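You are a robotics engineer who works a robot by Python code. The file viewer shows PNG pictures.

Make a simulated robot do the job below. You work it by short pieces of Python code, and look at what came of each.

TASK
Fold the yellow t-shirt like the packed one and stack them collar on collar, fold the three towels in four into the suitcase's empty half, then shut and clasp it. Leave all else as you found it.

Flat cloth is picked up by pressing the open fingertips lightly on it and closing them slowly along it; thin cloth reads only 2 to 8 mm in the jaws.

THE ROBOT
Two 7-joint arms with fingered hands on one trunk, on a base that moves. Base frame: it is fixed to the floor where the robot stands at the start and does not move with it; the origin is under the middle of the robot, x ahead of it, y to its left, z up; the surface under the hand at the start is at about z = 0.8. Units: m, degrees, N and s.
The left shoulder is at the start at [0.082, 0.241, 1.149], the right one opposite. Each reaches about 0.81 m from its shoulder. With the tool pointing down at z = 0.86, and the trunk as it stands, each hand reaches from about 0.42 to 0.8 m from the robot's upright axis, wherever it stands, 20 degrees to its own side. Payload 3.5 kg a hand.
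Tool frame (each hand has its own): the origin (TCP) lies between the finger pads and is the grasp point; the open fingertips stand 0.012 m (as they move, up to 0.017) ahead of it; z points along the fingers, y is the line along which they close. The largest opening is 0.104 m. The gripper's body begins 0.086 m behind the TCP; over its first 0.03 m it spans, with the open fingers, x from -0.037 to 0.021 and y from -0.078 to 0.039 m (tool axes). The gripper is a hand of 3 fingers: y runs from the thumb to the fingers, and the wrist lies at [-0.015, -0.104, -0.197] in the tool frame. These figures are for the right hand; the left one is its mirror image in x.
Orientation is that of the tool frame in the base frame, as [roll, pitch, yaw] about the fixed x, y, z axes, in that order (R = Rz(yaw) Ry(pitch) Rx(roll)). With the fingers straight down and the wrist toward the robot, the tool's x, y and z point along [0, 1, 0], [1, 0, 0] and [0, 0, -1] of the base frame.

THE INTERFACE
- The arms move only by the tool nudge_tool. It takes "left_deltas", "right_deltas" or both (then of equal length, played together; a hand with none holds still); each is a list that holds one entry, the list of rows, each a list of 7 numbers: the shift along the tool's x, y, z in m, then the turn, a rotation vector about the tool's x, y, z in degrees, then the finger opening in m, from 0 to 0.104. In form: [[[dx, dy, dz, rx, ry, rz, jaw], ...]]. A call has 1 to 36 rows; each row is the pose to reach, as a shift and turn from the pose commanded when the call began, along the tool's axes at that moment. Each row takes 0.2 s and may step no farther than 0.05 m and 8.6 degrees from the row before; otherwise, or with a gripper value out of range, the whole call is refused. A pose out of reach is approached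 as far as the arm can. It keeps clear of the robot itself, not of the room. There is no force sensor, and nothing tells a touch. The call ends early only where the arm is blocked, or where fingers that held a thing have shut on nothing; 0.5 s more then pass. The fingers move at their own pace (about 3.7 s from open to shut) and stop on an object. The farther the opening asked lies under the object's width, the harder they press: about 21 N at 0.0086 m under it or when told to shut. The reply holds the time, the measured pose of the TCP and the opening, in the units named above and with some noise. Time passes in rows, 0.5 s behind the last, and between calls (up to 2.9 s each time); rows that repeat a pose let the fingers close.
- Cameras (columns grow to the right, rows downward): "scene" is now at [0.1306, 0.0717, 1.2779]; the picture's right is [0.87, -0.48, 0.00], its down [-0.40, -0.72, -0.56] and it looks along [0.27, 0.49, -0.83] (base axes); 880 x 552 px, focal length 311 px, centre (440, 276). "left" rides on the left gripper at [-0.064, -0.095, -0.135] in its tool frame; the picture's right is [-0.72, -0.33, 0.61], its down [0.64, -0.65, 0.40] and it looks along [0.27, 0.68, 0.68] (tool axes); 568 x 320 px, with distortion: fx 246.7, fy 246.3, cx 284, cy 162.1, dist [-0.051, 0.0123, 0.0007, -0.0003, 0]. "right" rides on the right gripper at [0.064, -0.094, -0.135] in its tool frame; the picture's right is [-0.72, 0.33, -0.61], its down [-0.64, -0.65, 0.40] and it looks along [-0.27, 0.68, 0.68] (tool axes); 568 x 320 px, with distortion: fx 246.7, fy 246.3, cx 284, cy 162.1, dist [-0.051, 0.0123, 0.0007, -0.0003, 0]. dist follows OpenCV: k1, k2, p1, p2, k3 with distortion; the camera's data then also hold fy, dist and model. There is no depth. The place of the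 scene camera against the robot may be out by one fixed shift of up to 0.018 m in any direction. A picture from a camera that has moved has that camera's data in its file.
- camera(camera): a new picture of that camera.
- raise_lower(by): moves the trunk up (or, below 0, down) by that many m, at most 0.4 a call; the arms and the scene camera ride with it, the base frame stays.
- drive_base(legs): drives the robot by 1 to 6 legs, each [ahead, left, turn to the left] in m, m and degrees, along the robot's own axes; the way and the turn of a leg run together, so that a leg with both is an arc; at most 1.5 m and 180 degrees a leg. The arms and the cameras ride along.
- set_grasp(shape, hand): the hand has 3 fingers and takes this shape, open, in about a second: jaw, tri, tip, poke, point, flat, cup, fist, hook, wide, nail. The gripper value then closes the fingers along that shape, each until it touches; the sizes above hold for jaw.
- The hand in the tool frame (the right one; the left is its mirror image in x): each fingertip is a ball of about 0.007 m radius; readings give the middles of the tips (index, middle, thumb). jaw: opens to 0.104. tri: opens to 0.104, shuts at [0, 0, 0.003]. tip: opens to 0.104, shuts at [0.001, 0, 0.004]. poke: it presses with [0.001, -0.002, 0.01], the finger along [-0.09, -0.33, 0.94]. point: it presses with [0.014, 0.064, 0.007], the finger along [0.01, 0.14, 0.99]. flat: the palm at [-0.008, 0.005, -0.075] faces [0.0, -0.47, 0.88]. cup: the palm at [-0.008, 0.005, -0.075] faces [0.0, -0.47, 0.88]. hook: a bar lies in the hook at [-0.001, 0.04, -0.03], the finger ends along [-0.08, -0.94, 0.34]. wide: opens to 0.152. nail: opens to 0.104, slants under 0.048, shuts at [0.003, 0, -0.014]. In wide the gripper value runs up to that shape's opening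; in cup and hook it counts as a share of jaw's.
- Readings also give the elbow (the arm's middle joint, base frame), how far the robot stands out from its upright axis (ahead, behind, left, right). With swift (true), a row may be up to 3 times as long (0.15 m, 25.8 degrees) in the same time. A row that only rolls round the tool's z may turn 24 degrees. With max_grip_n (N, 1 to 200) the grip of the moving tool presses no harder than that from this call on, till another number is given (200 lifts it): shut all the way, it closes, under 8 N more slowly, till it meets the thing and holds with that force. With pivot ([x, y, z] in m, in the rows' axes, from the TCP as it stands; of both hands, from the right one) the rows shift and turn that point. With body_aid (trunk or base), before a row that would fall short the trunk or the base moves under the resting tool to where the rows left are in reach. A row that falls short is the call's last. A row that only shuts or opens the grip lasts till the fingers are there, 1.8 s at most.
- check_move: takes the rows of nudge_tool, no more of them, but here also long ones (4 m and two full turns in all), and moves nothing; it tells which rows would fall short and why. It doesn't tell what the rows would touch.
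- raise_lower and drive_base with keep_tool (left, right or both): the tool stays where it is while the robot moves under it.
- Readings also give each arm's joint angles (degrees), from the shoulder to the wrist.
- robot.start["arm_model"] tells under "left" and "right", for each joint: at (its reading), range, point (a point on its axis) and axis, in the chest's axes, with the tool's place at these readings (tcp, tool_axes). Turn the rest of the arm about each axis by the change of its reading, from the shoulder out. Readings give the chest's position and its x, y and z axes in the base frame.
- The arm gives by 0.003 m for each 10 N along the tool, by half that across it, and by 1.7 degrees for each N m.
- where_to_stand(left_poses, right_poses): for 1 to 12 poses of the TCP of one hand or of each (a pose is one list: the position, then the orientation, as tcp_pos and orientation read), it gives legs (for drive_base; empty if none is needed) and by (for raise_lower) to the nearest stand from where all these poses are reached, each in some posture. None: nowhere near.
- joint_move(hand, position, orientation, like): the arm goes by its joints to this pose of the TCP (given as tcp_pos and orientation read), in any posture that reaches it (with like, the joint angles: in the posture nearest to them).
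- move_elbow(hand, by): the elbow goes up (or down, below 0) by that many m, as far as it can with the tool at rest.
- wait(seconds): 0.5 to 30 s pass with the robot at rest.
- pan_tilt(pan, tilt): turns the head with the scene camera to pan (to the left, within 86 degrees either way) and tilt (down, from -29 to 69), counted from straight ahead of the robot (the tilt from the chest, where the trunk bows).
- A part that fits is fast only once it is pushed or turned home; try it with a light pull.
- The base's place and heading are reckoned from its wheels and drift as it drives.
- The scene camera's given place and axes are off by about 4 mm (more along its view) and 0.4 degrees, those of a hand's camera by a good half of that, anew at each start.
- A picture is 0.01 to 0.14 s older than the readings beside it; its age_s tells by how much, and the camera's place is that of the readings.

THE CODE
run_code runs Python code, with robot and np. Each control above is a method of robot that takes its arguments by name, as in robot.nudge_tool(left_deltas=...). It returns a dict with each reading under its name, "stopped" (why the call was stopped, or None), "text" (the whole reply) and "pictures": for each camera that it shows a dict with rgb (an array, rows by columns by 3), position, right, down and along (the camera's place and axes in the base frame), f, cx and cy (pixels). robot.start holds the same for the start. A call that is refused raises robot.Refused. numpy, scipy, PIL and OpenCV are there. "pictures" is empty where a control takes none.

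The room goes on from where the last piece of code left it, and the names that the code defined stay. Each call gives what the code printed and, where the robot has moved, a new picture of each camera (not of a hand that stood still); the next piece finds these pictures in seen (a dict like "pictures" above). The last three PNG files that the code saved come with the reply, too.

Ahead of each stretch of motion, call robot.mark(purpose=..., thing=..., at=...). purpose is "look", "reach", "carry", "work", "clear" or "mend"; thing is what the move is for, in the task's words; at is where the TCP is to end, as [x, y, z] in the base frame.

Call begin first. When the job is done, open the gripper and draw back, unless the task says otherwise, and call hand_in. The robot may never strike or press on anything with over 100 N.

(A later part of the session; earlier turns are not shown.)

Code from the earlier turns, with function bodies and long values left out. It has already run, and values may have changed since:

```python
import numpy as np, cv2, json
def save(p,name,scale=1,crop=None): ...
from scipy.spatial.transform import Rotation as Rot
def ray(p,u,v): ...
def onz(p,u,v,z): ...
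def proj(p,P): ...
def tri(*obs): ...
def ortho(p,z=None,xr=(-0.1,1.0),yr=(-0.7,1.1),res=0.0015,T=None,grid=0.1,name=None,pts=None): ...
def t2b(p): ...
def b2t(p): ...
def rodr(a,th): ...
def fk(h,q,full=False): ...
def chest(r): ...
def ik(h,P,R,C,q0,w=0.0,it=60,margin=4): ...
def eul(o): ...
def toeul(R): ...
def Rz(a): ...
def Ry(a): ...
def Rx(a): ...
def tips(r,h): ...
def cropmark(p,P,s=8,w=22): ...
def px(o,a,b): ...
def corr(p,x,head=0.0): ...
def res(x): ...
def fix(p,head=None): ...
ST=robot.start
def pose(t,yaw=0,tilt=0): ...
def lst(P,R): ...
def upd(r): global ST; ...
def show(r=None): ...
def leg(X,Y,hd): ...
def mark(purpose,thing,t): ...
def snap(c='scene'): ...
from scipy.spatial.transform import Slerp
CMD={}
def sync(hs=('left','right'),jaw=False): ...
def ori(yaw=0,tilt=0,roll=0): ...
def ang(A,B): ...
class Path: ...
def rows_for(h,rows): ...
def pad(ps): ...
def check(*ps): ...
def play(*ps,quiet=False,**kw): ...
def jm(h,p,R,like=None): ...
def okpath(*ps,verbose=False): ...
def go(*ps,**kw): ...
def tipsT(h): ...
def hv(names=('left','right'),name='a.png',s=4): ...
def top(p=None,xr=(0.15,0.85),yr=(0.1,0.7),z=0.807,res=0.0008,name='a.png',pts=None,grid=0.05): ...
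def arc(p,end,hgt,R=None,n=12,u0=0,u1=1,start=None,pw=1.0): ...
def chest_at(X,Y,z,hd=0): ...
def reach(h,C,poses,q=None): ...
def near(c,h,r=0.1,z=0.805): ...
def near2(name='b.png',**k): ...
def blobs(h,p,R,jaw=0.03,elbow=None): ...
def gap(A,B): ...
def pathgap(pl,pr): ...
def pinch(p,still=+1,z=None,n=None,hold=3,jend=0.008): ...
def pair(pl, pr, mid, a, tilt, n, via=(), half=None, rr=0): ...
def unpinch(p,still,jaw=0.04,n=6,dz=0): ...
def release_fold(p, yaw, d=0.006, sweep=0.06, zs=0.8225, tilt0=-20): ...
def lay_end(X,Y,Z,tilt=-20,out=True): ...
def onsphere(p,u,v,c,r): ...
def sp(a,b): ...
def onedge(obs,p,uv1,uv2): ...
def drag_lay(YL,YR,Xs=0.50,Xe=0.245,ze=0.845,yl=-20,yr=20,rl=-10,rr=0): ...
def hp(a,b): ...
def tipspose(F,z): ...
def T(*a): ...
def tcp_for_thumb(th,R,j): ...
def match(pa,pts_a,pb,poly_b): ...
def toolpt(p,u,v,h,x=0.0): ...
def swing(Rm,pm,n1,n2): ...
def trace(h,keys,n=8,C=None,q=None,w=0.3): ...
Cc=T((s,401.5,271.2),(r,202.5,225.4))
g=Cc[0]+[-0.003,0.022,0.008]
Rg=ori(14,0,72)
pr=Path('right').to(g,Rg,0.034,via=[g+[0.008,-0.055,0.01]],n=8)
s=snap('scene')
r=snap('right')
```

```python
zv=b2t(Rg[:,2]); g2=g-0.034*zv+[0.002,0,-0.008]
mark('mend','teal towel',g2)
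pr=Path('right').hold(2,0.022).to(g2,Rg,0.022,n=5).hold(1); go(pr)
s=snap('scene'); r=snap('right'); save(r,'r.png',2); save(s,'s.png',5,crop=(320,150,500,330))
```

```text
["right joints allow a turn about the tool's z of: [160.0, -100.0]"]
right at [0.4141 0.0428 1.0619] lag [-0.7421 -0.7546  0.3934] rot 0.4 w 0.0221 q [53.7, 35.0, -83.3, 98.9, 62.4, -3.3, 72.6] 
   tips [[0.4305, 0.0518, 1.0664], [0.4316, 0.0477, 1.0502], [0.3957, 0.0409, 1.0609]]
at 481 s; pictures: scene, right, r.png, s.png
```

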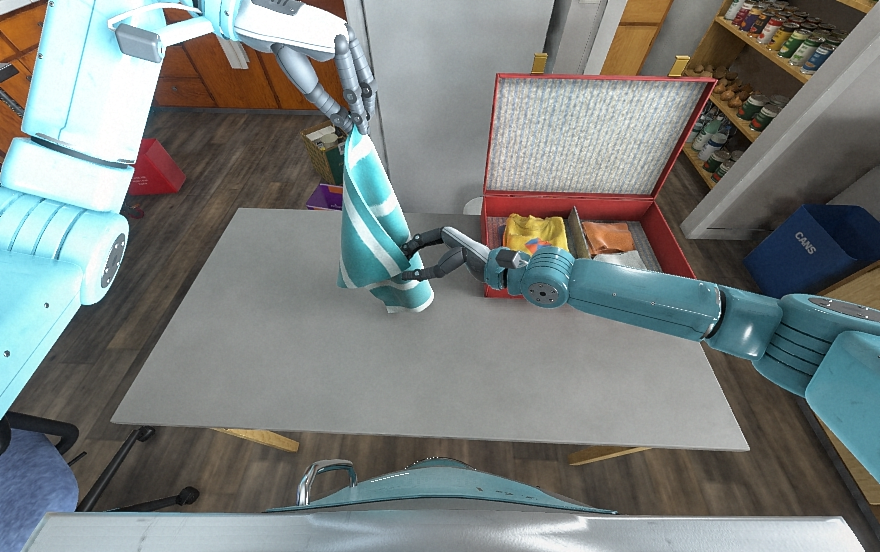

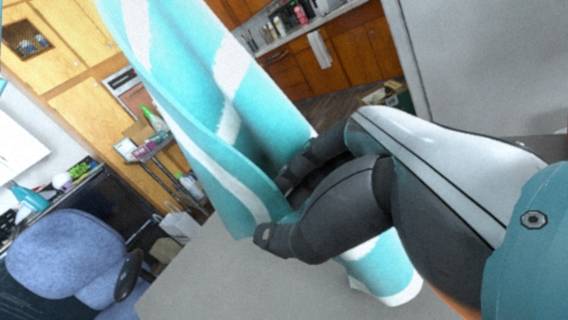

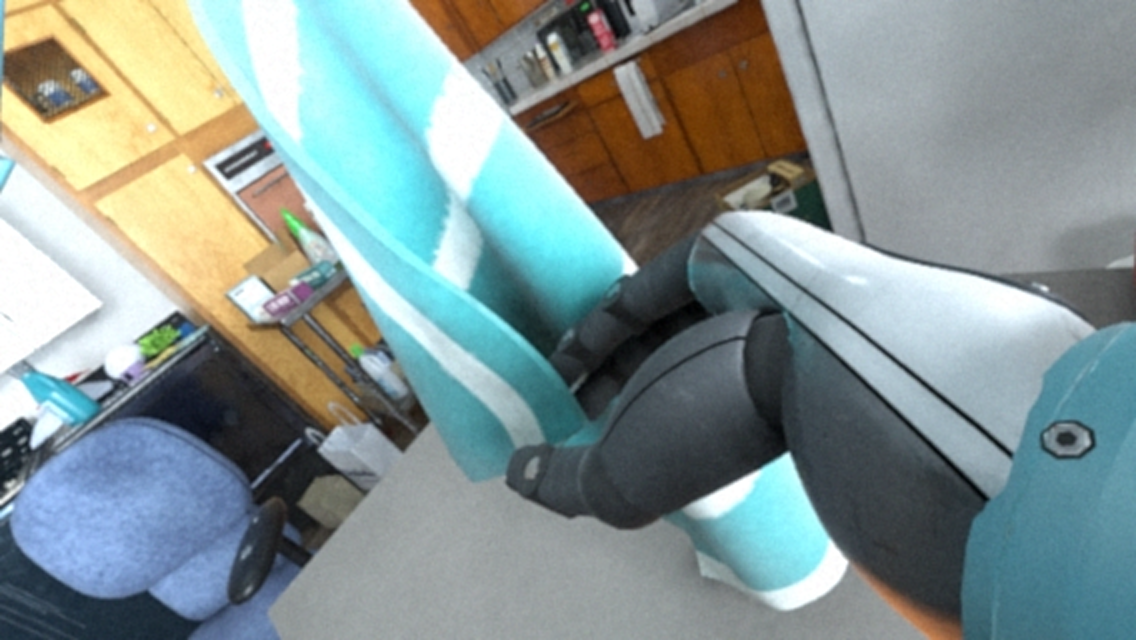

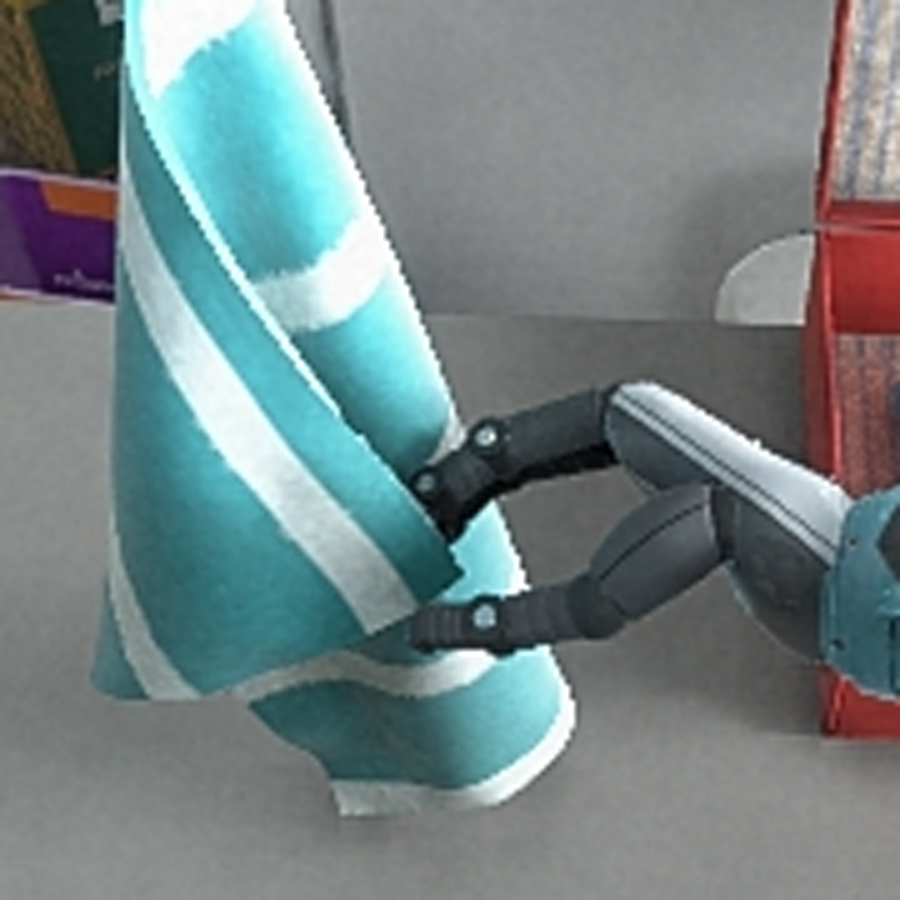

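```python
s=snap('scene'); r=snap('right')
Cc=T((s,412.4,264.5),(r,294,212)); print(Cc)
g=np.array([0.417,0.053,1.064])
pr=Path('right').to(g,Rg,0.016,n=3)
for jj in (0,0): pr.add(g,Rg,jj)
pr.hold(2); go(pr)
s=snap('scene'); r=snap('right'); save(r,'r.png',2); save(s,'s.png',5,crop=(320,150,500,330))
```

```text
(array([0.4205, 0.0349, 1.0523]), ([0.00034711273507755466, 0.00034711273507771555],))
["right joints allow a turn about the tool's z of: [160.0, -100.0]"]
right at [0.4167 0.0524 1.0647] lag [-0.323  -0.5745  0.7   ] rot 0.4 w 0.0 q [52.8, 33.2, -81.4, 98.1, 61.5, -5.1, 72.7] 
   tips [[0.4188, 0.059, 1.0693], [0.4196, 0.0533, 1.0533], [0.4093, 0.0541, 1.0618]]
at 486 s; pictures: scene, right, r.png, s.png
```

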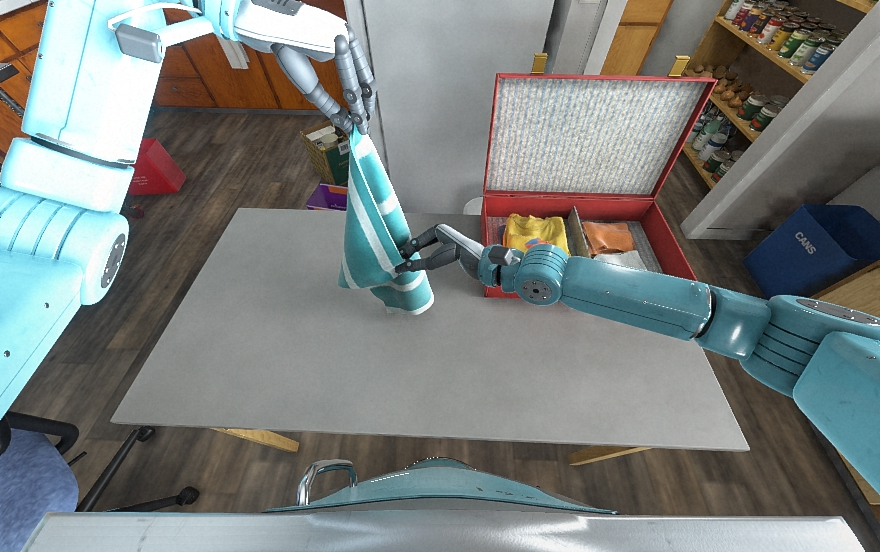

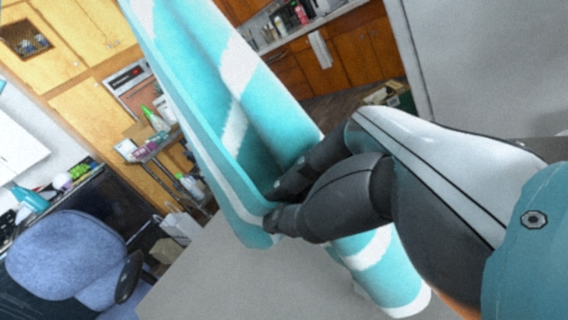

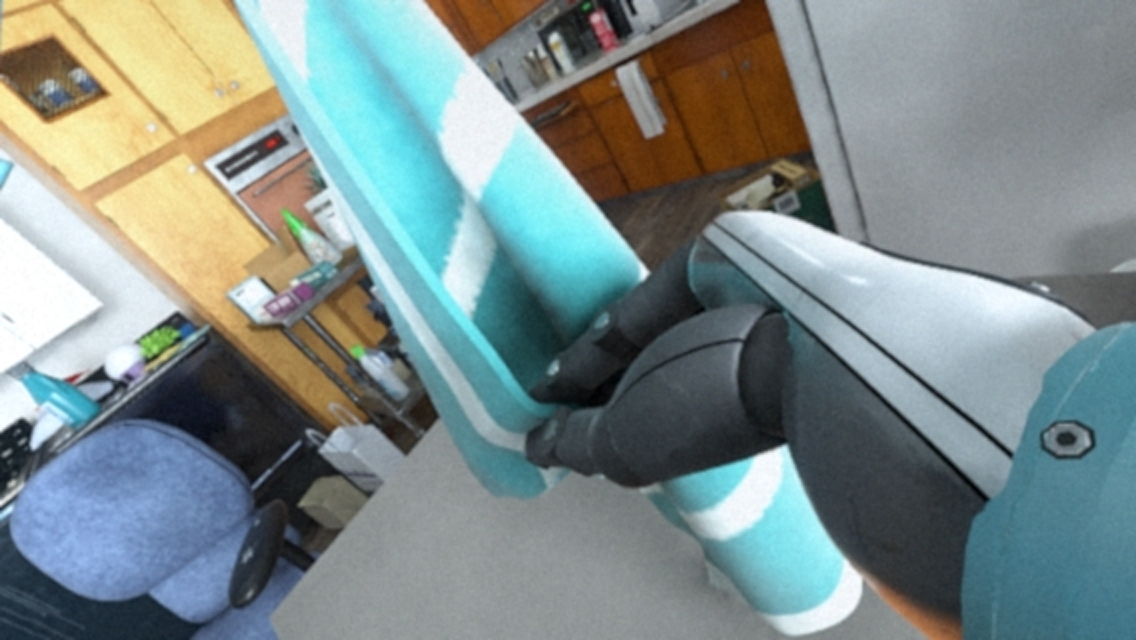

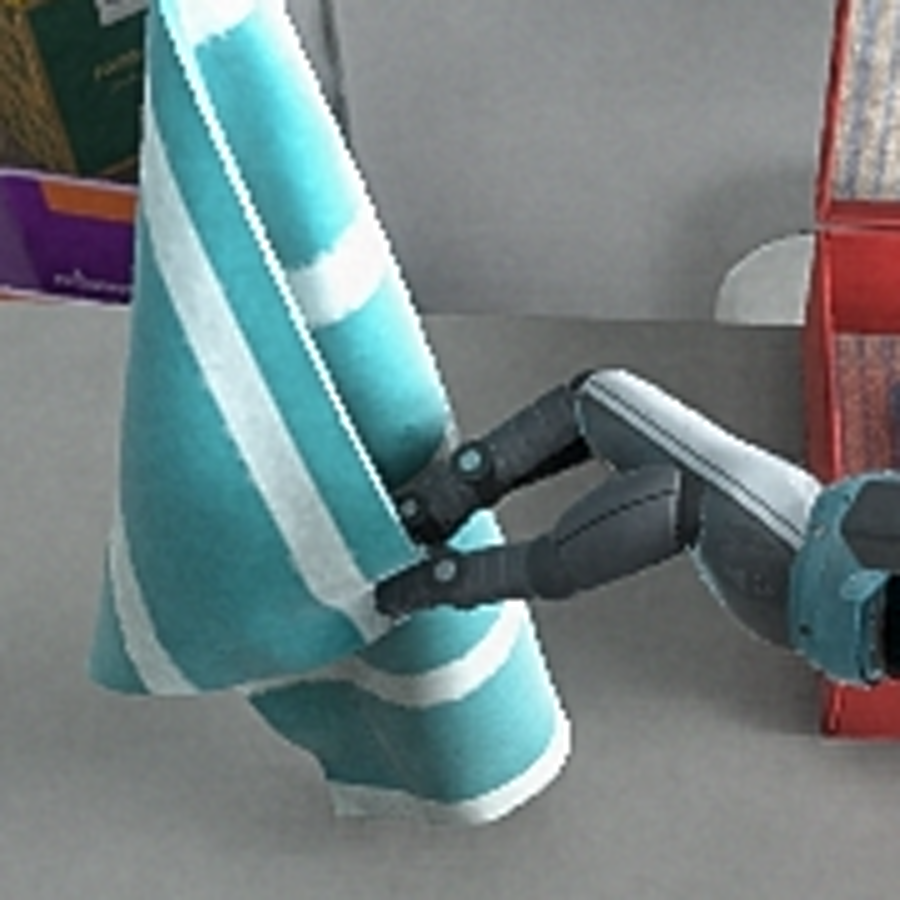

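```python
def level(m1,RL1,RR1,sp,n=16):
    pl=Path('left'); pr=Path('right')
    pL0,RL0,_=pl.last; pR0,RR0,_=pr.last
    m0=(pL0+pR0)/2; d0=pL0-pR0; L0=np.linalg.norm(d0); u0=d0/L0; u1=np.array([0,1.0,0]); om=np.arccos(u0@u1)
    sL=Slerp([0,1],Rot.from_matrix([RL0,RL1])); sR=Slerp([0,1],Rot.from_matrix([RR0,RR1]))
    for u in np.linspace(0,1,n+1)[1:]:
        s_=0.5*u+0.5*(0.5-0.5*np.cos(np.pi*u)); m=m0+(np.array(m1)-m0)*s_
        d=(np.sin((1-s_)*om)*u0+np.sin(s_*om)*u1)/np.sin(om)*(sp-0.004*np.sin(np.pi*u))
        pl.add(m+d/2,sL(s_).as_matrix()); pr.add(m-d/2,sR(s_).as_matrix())
    return pl,pr
mark('work','teal towel',[0.56,-0.04,1.20])
pl,pr=level([0.56,0.065,1.20],ori(-15,25,-12),ori(15,25,12),0.208)
print(pathgap(pl,pr)); go(pl,pr)
s=snap('scene'); save(s,'s.png',3,crop=(250,60,560,340)); l=snap('left'); r=snap('right'); save(l,'l.png',2); save(r,'r.png',2)
```

```text
(0.161, 15)
["left joints allow a turn about the tool's z of: [170.0, -150.0]", "right joints allow a turn about the tool's z of: [150.0, -40.0]"]
left at [0.56   0.1692 1.2002] lag [-0.032   0.1673  0.2   ] rot 0.2 w 0.0 q [47.9, 38.9, -28.2, 107.2, 46.6, -62.6, 25.7] 
   tips [[0.561, 0.1602, 1.1987], [0.5625, 0.1769, 1.1957], [0.5511, 0.168, 1.1929]]
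right at [ 0.5594 -0.0393  1.2008] lag [-0.5792 -0.3354  0.8   ] rot 0.4 w 0.0 q [75.3, 30.1, -69.8, 103.7, 31.6, -58.8, 63.8] 
   tips [[0.562, -0.0315, 1.1999], [0.567, -0.0475, 1.1968], [0.5555, -0.0412, 1.1939]]
at 490 s; pictures: scene, right, left, s.png, l.png, r.png
```

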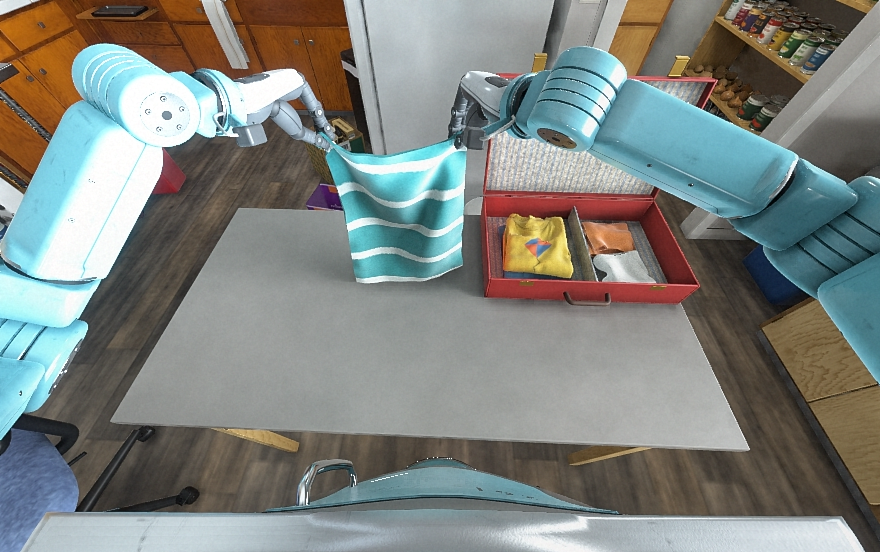

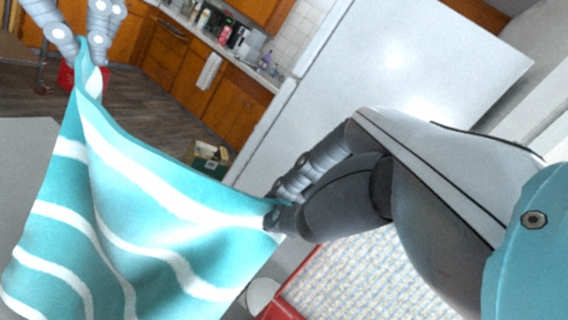

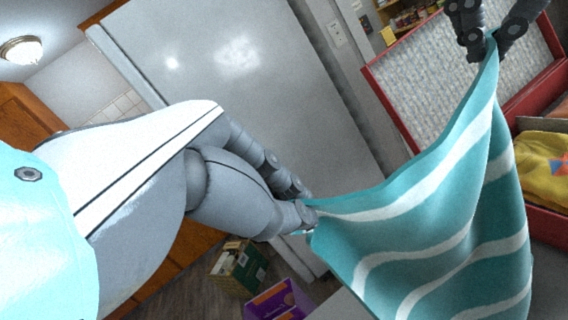

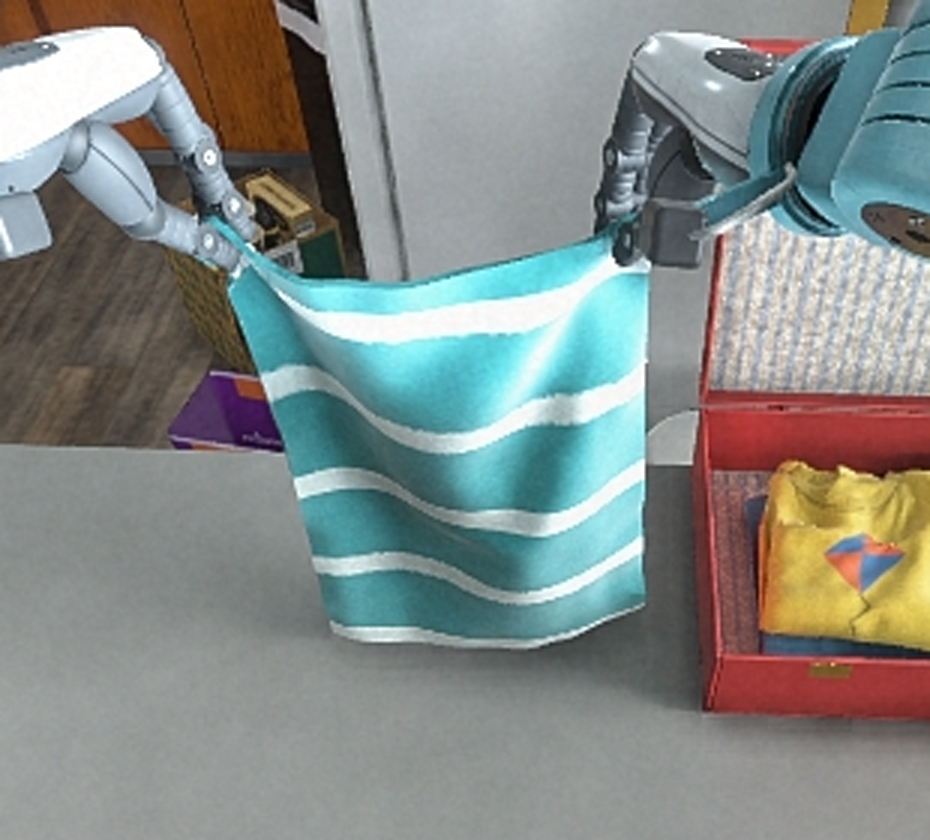

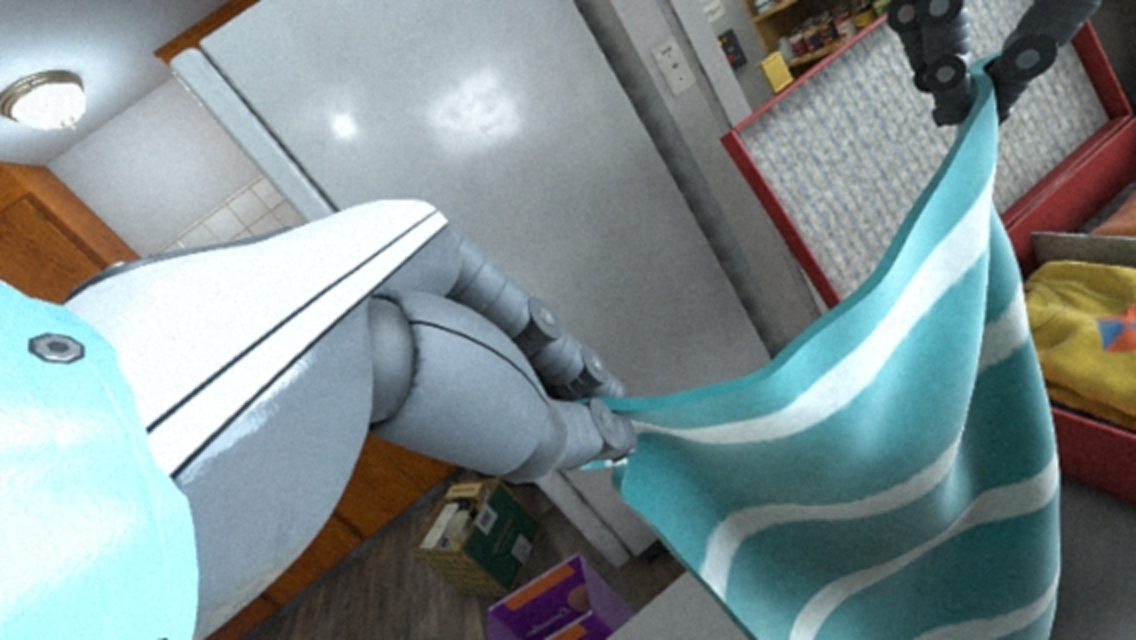

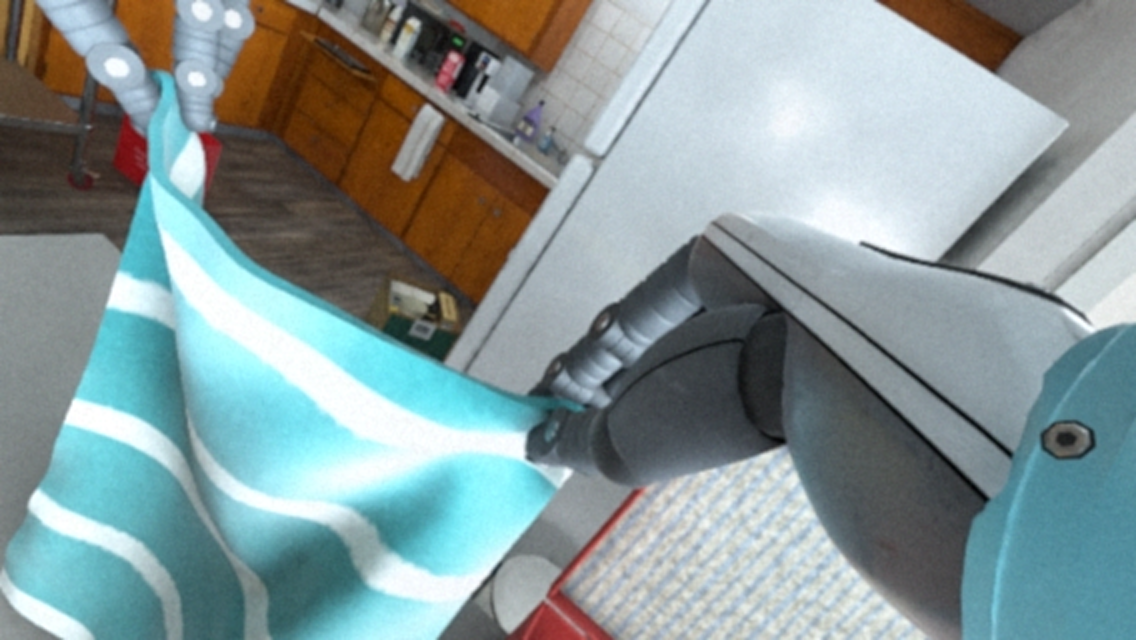

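```python
mark('work','teal towel',[0.33,-0.04,0.91])
r=robot.raise_lower(by=-0.11,keep_tool='both'); upd(r); show(); sync()
YL,YR=0.186,-0.037
pl=Path('left'); pr=Path('right')
for p,Y,R in ((pl,YL,ori(-15,15,-16)),(pr,YR,ori(15,15,14))):
    p.to([0.335,Y,0.905],R,via=[[0.60,Y,1.175],[0.59,Y,1.12],[0.52,Y,1.035],[0.42,Y,0.955]],n=22)
print(pathgap(pl,pr)); go(pl,pr)
s=snap('scene'); top(s,xr=(0.28,0.70),yr=(-0.14,0.28),z=0.806,res=0.0005,grid=0.02)
```

```text
left t [0.5599 0.1692 1.2004] o [154.6, 10.8, 92.7] w 0.0 q [66.0, 38.4, -25.8, 109.6, 53.5, -78.0, 29.5]
right t [ 0.5596 -0.0397  1.2008] o [154.1, -11.2, 133.3] w 0.0 q [90.6, 29.1, -63.9, 106.1, 44.6, -70.0, 61.1]
t= 492.3 base [-0.0176 -0.0153] 23.3 chest [ 0.0202 -0.0155  1.2307] pitch 6.2 [-0.322, 0.432] [0.62, 0.24, 0.5, 0.43]
(0.168, 0)
["left joints allow a turn about the tool's z of: [30.0, -10.0]", "right joints allow a turn about the tool's z of: [20.0, -300.0]"]
left at [0.3353 0.1846 0.9056] lag [ 0.3283 -1.3574  0.6   ] rot 0.5 w 0.0 q [-17.5, 55.0, -8.8, 141.5, 26.3, -43.1, 39.8] 
   tips [[0.336, 0.1757, 0.9042], [0.3371, 0.1923, 0.9005], [0.3252, 0.1835, 0.9]]
right at [ 0.3337 -0.0384  0.9059] lag [-1.31   -1.3976  0.9   ] rot 0.4 w 0.0 q [46.4, 37.3, -85.1, 138.0, -4.5, -77.1, 83.3] 
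   tips [[0.3359, -0.0305, 0.9043], [0.3405, -0.0465, 0.9008], [0.3286, -0.0405, 0.8999]]
at 498 s; pictures: scene, right, left, a.png
```

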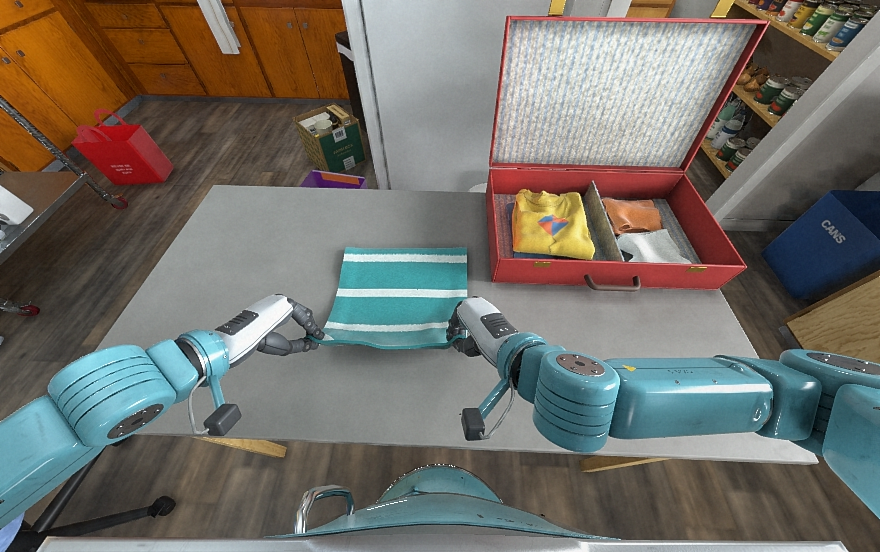

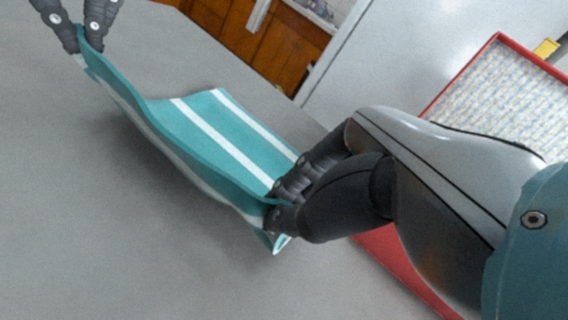

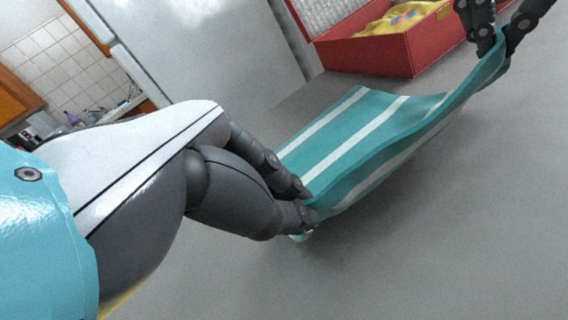

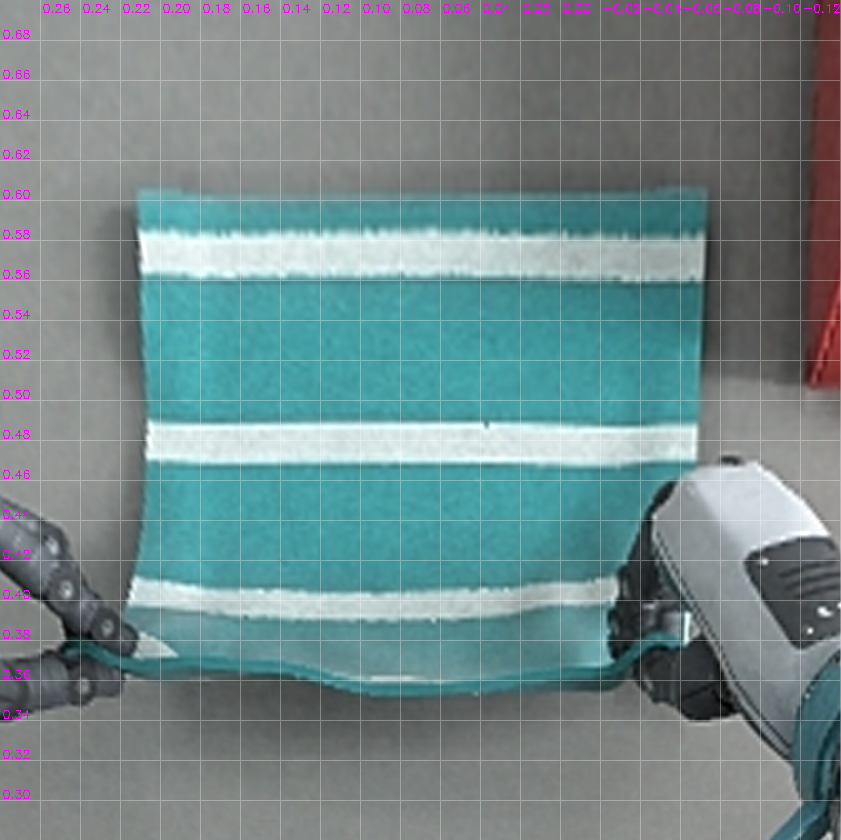

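```python
mark('mend','teal towel',[0.625,-0.04,1.235])
YL,YR=0.187,-0.038
pl=Path('left'); pr=Path('right')
for p,Y,R in ((pl,YL,ori(-15,28,-16)),(pr,YR,ori(15,28,14))):
    p.to([0.625,Y,1.235],R,via=[[0.40,Y,0.98],[0.50,Y,1.09],[0.58,Y,1.185]],n=17).hold(4)
print(pathgap(pl,pr)); go(pl,pr)
s=snap('scene'); save(s,'s.png',3,crop=(250,30,560,320)); l=snap('left'); r=snap('right'); save(l,'l.png',2); save(r,'r.png',2)
```

```text
(0.183, 0)
["left joints allow a turn about the tool's z of: [70.0, -130.0]", "right joints allow a turn about the tool's z of: [100.0, -80.0]"]
left at [0.6247 0.187  1.2351] lag [-0.3417  0.0182  0.1   ] rot 0.3 w 0.0 q [74.8, 34.7, -27.2, 89.6, 59.2, -70.5, 18.4] 
   tips [[0.6255, 0.178, 1.2343], [0.6276, 0.1944, 1.2301], [0.616, 0.1856, 1.2276]]
right at [ 0.6248 -0.0378  1.234 ] lag [-0.2175  0.2477 -1.    ] rot 0.5 w 0.0 q [92.4, 22.7, -59.5, 87.6, 48.1, -62.7, 47.9] 
   tips [[0.6272, -0.0298, 1.2334], [0.6326, -0.0456, 1.2301], [0.6211, -0.0395, 1.2269]]
at 503 s; pictures: scene, right, left, s.png, l.png, r.png
```

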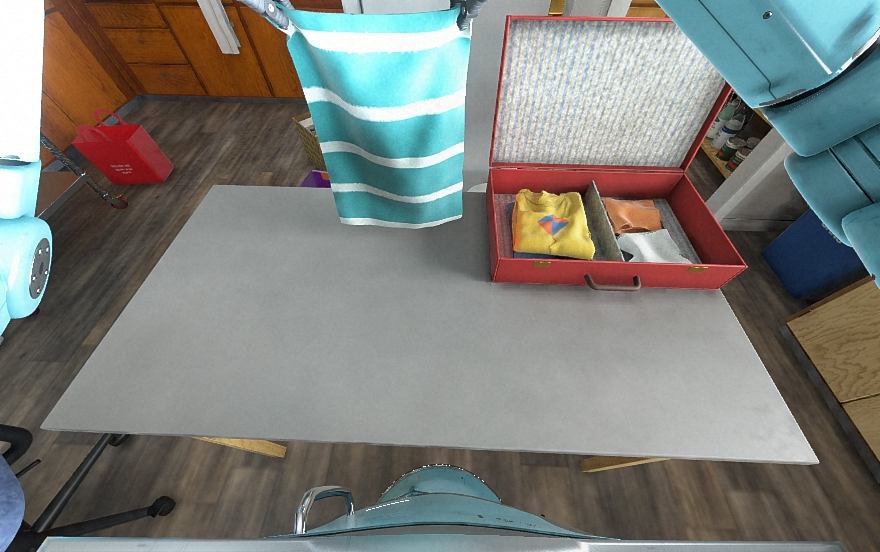

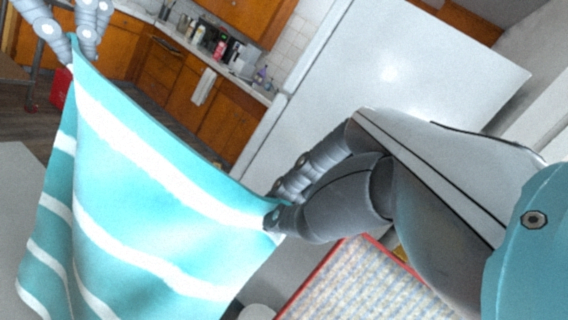

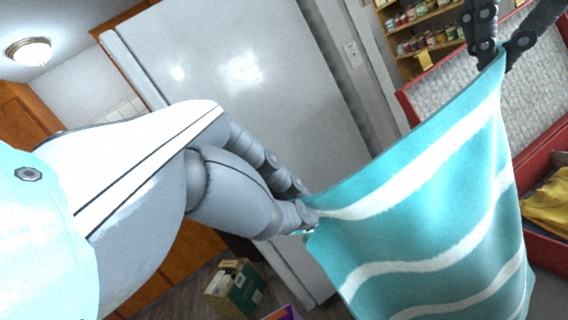

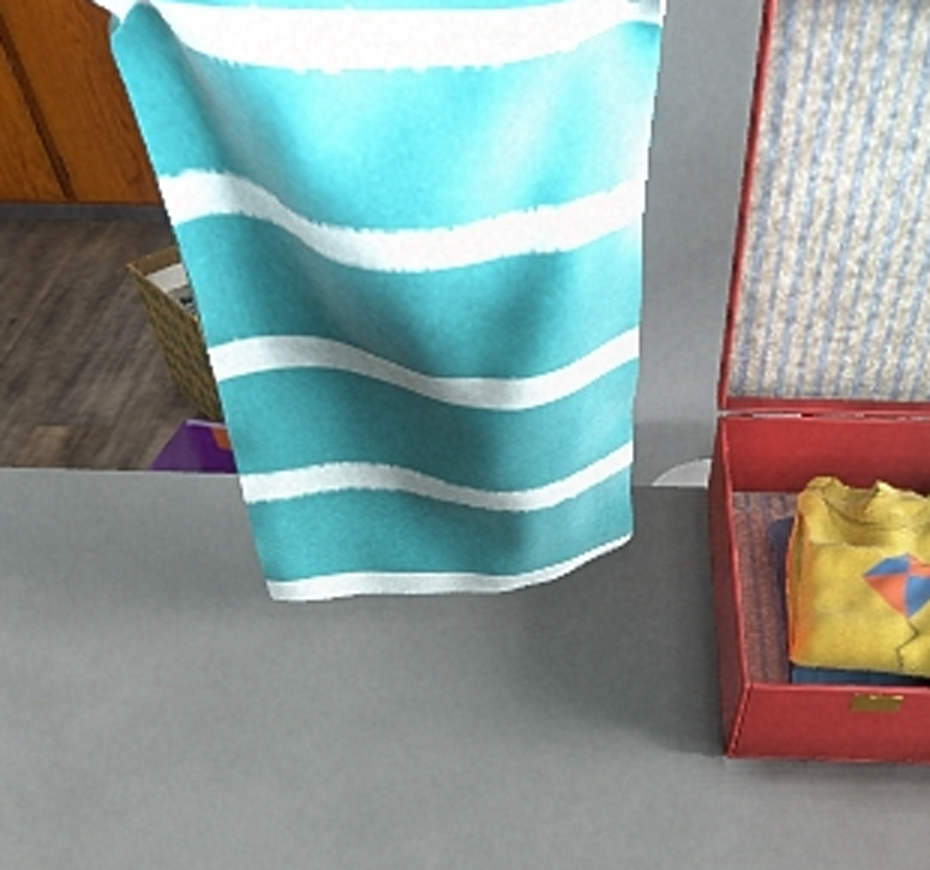

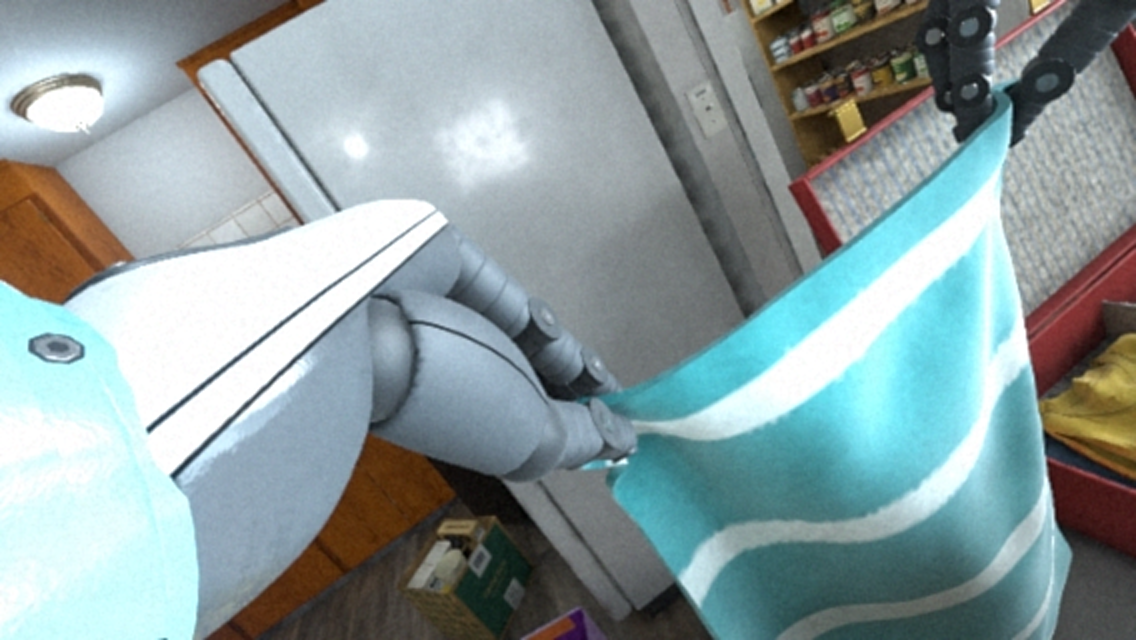

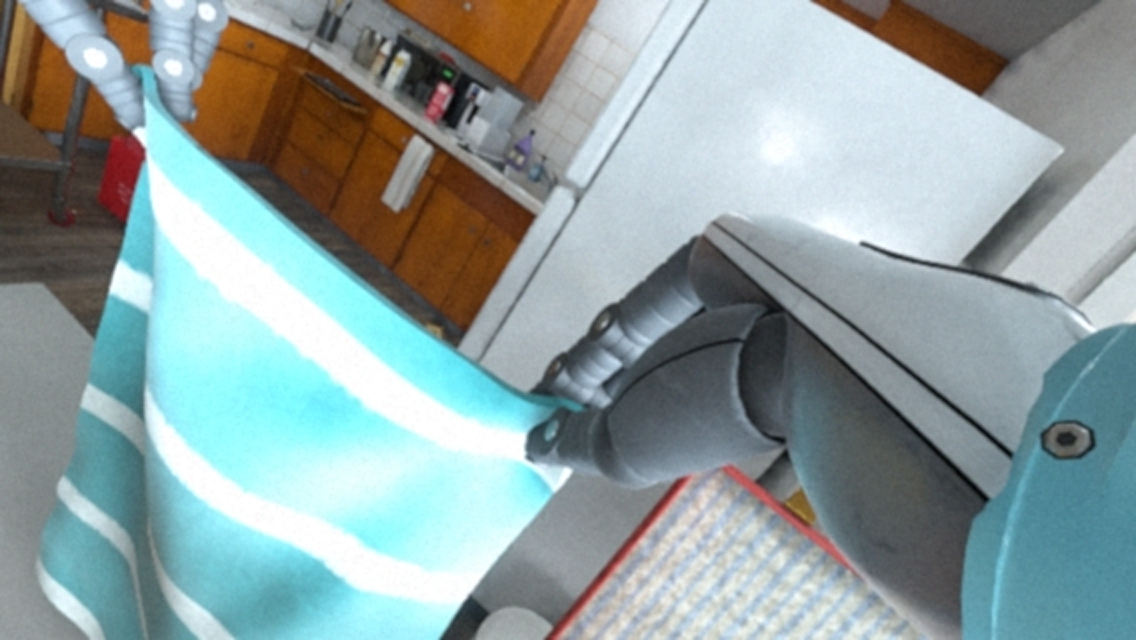

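```python
mark('work','teal towel',[0.32,-0.04,0.93])
YL,YR=0.191,-0.039
pl=Path('left'); pr=Path('right')
for p,Y,R in ((pl,YL,ori(-15,12,-16)),(pr,YR,ori(15,12,14))):
    p.to([0.33,Y,0.925],R,via=[[0.605,Y,1.20],[0.555,Y,1.15],[0.49,Y,1.075],[0.41,Y,0.985]],n=20)
print(pathgap(pl,pr)); go(pl,pr)
s=snap('scene'); top(s,xr=(0.28,0.70),yr=(-0.14,0.28),z=0.806,res=0.0005,grid=0.02)
```

```text
(0.186, 19)
20 rows: left hand would fall short: row 20 (row 20: joint 4 at its end (1 is at the shoulder); short by 0.007 m and 0.0 degrees; the last pose is in reach with the trunk moved by 0.05 m; with body_aid the robot looks for a place from which the rows are in reach)
Traceback (most recent call last):
  File "code176", line 6, in <module>
    print(pathgap(pl,pr)); go(pl,pr)
                           ~~^^^^^^^
  File "code16", line 10, in go
    if not okpath(*ps): raise RuntimeError('not played')
                        ^^^^^^^^^^^^^^^^^^^^^^^^^^^^^^^^
RuntimeError: not played
at 503 s; pictures: scene
```

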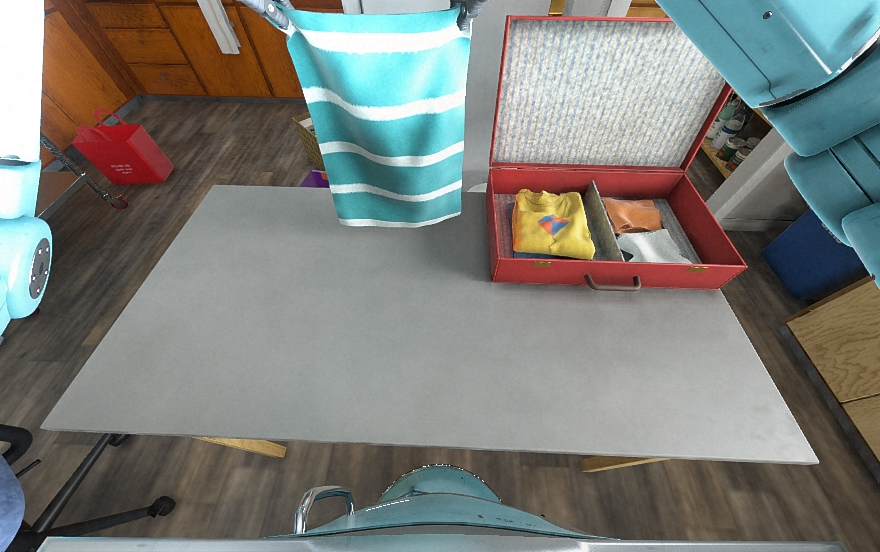

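```python
pl=Path('left'); pr=Path('right')
for p,Y,R in ((pl,YL,ori(-15,15,-16)),(pr,YR,ori(15,15,14))):
    p.to([0.335,Y,0.905],R,via=[[0.605,Y,1.20],[0.555,Y,1.15],[0.49,Y,1.075],[0.41,Y,0.98]],n=20)
print(pathgap(pl,pr)); go(pl,pr)
s=snap('scene'); top(s,xr=(0.28,0.70),yr=(-0.14,0.28),z=0.806,res=0.0005,grid=0.02)
```

```text
(0.189, 19)
["left joints allow a turn about the tool's z of: [30.0, -10.0]", "right joints allow a turn about the tool's z of: [20.0, -300.0]"]
left at [0.3353 0.1893 0.9047] lag [ 0.2677 -1.6567 -0.3   ] rot 0.6 w 0.0 q [-19.1, 55.8, -7.4, 140.8, 27.2, -40.9, 39.3] 
   tips [[0.3359, 0.1804, 0.9033], [0.3371, 0.197, 0.8996], [0.3252, 0.1882, 0.8991]]
right at [ 0.3336 -0.0404  0.9056] lag [-1.4116 -1.4199  0.6   ] rot 0.1 w 0.0 q [45.8, 37.6, -84.8, 138.1, -5.2, -77.1, 83.3] 
   tips [[0.3359, -0.0325, 0.9041], [0.3404, -0.0486, 0.9005], [0.3285, -0.0425, 0.8996]]
at 510 s; pictures: scene, right, left, a.png
```

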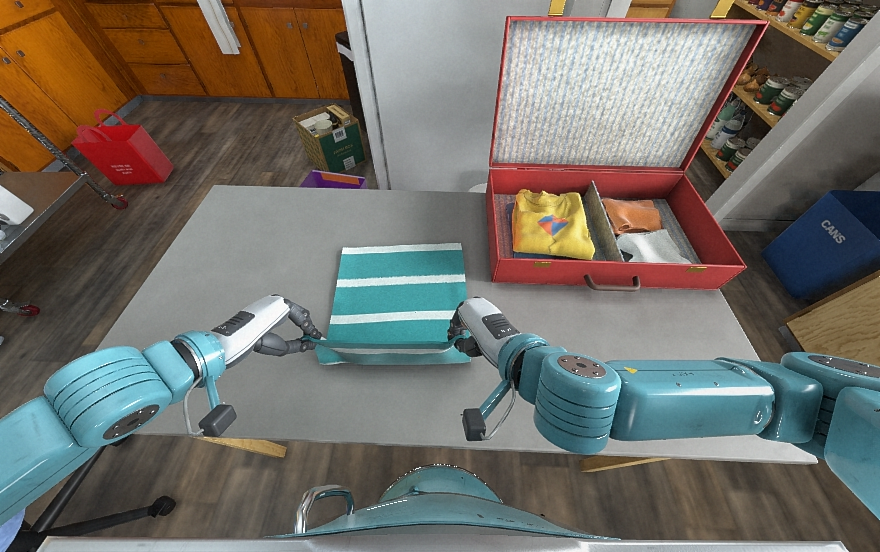

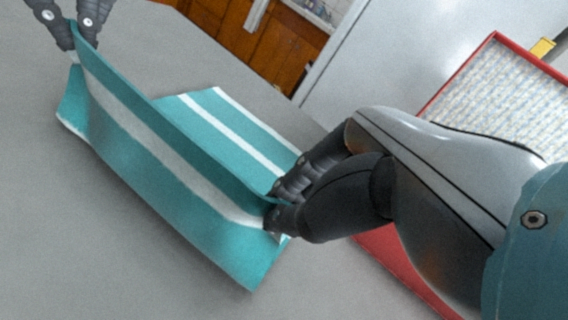

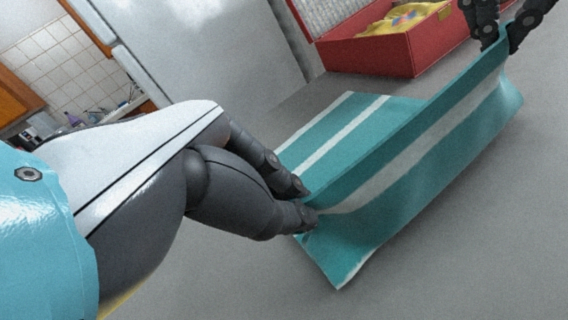

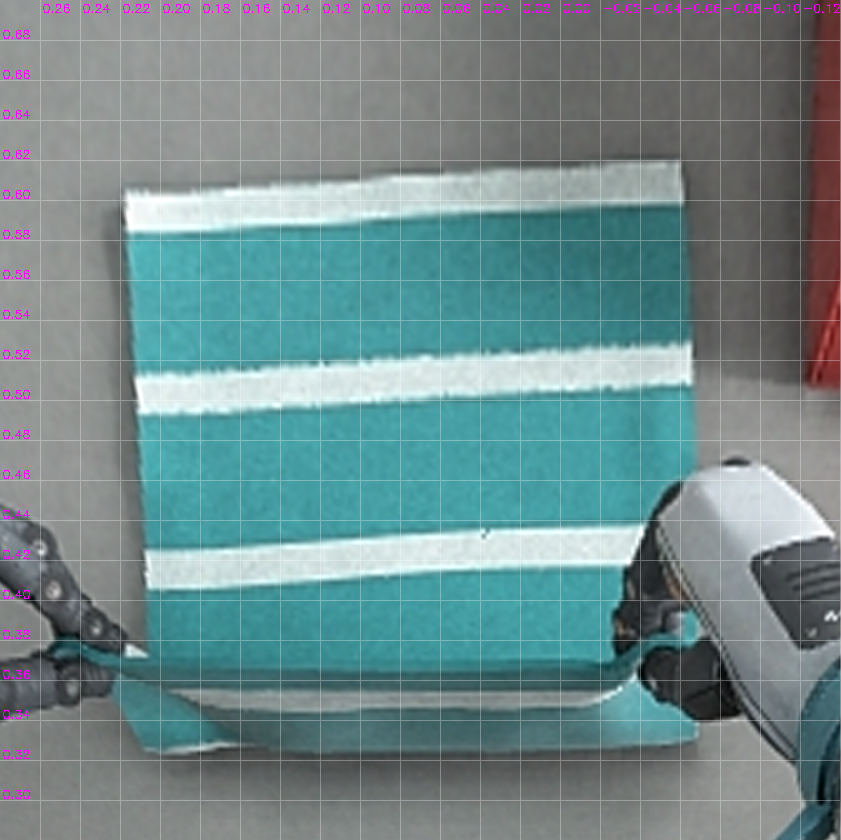

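```python
mark('work','teal towel',[0.596,-0.04,0.828])
pl=Path('left').to([0.579,0.191,0.827],ori(-8,-26,-16),via=[[0.41,0.189,0.93],[0.50,0.19,0.905],[0.56,0.191,0.855]],n=16)
pr=Path('right').to([0.595,-0.039,0.827],ori(18,-24,16),via=[[0.417,-0.041,0.93],[0.513,-0.04,0.905],[0.576,-0.039,0.855]],n=16)
print(pathgap(pl,pr)); go(pl,pr)
s=snap('scene'); top(s,xr=(0.36,0.68),yr=(-0.14,0.28),z=0.812,res=0.0005,grid=0.02)
l=snap('left'); r=snap('right'); save(r,'r.png',2); save(l,'l.png',2)
```

```text
(0.135, 15)
16 rows: right hand would fall short: row 15, 16 (row 15: the arm is stretched; short by 0.007 m and 1.0 degrees; the last pose is in reach with the trunk moved by -0.15 m; with body_aid the robot looks for a place from which the rows are in reach)
Traceback (most recent call last):
  File "code178", line 4, in <module>
    print(pathgap(pl,pr)); go(pl,pr)
                           ~~^^^^^^^
  File "code16", line 10, in go
    if not okpath(*ps): raise RuntimeError('not played')
                        ^^^^^^^^^^^^^^^^^^^^^^^^^^^^^^^^
RuntimeError: not played
at 510 s; pictures: scene
```

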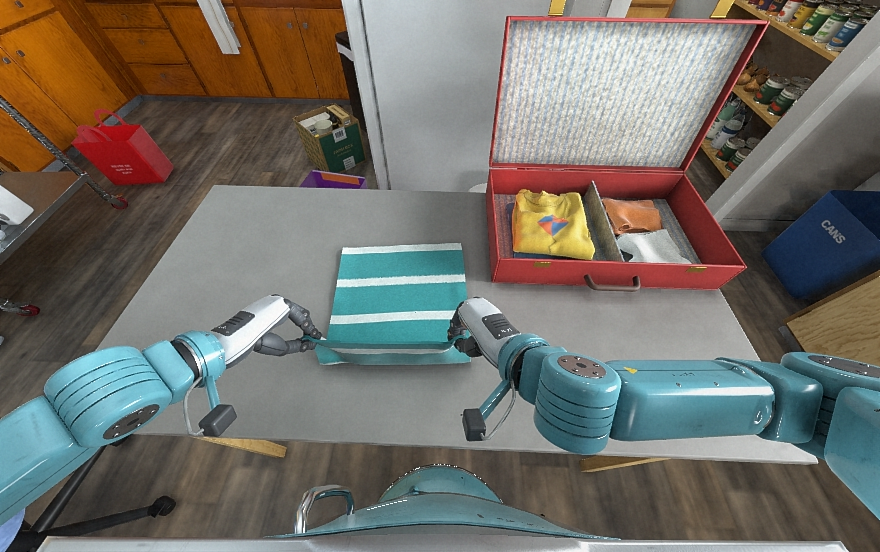

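```python
pl=Path('left').to([0.50,0.19,0.908],ori(-12,-5,-16),via=[[0.41,0.189,0.93]],n=9)
pr=Path('right').to([0.513,-0.04,0.908],ori(17,-5,15),via=[[0.417,-0.041,0.93]],n=9)
go(pl,pr)
r=robot.raise_lower(by=-0.07,keep_tool='both'); upd(r); show()
CMD['left']=(b2t(ST['left_tcp_pos']),eul(ST['left_orientation']),0.0); CMD['right']=(b2t(ST['right_tcp_pos']),eul(ST['right_orientation']),0.0)
pl=Path('left').to([0.579,0.190,0.827],ori(-8,-26,-16),via=[[0.555,0.19,0.862]],n=8)
pr=Path('right').to([0.595,-0.039,0.827],ori(18,-24,16),via=[[0.571,-0.039,0.862]],n=8)
print(pathgap(pl,pr)); go(pl,pr)
s=snap('scene'); top(s,xr=(0.36,0.68),yr=(-0.14,0.28),z=0.812,res=0.0005,grid=0.02)
l=snap('left'); r=snap('right'); save(r,'r.png',2); save(l,'l.png',2)
```

```text
["left joints allow a turn about the tool's z of: [110.0, -150.0]", "right joints allow a turn about the tool's z of: [110.0, -90.0]"]
left at [0.5004 0.1885 0.908 ] lag [ 0.3741 -1.5018  0.    ] rot 0.4 w 0.0 q [38.3, 39.3, -31.2, 102.0, 50.9, -72.4, 27.6] 
   tips [[0.5008, 0.1797, 0.9057], [0.5001, 0.1966, 0.9033], [0.4891, 0.1871, 0.906]]
right at [ 0.5114 -0.0415  0.9081] lag [-1.5681 -1.4795  0.1   ] rot 0.5 w 0.0 q [68.2, 26.1, -74.4, 92.3, 50.1, -61.6, 53.7] 
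   tips [[0.5126, -0.0337, 0.9053], [0.5166, -0.0498, 0.9016], [0.5048, -0.0442, 0.9043]]
left t [0.5006 0.1887 0.9083] o [-175.1, 15.9, 102.7] w 0.0 q [45.8, 42.4, -27.8, 111.7, 55.4, -82.7, 33.8]
right t [ 0.5118 -0.0413  0.9081] o [-174.4, -14.9, 128.8] w 0.0 q [77.1, 28.3, -70.9, 101.8, 54.7, -71.3, 58.0]
t= 513.9 base [-0.0176 -0.0153] 23.3 chest [ 0.0416 -0.0154  1.1592] pitch 9.7 [-0.252, 0.502] [0.59, 0.24, 0.51, 0.43]
(0.134, 7)
["left joints allow a turn about the tool's z of: [40.0, -70.0]", "right joints allow a turn about the tool's z of: [30.0, -20.0]"]
left at [0.5785 0.1901 0.8263] lag [-0.5406  0.09   -0.7   ] rot 0.1 w 0.0 q [64.3, 23.3, -38.5, 61.1, 54.7, -86.1, 19.4] 
   tips [[0.5785, 0.1815, 0.8233], [0.5761, 0.1984, 0.8226], [0.5673, 0.188, 0.8283]]
right at [ 0.5951 -0.0396  0.827 ] lag [ 0.0579 -0.6417  0.    ] rot 0.3 w 0.0 q [80.8, 2.3, -69.4, 38.2, 72.0, -70.2, 21.6] 
   tips [[0.5952, -0.0321, 0.8233], [0.5976, -0.0482, 0.8192], [0.5889, -0.0424, 0.8257]]
at 516 s; pictures: scene, right, left, a.png, r.png, l.png
```

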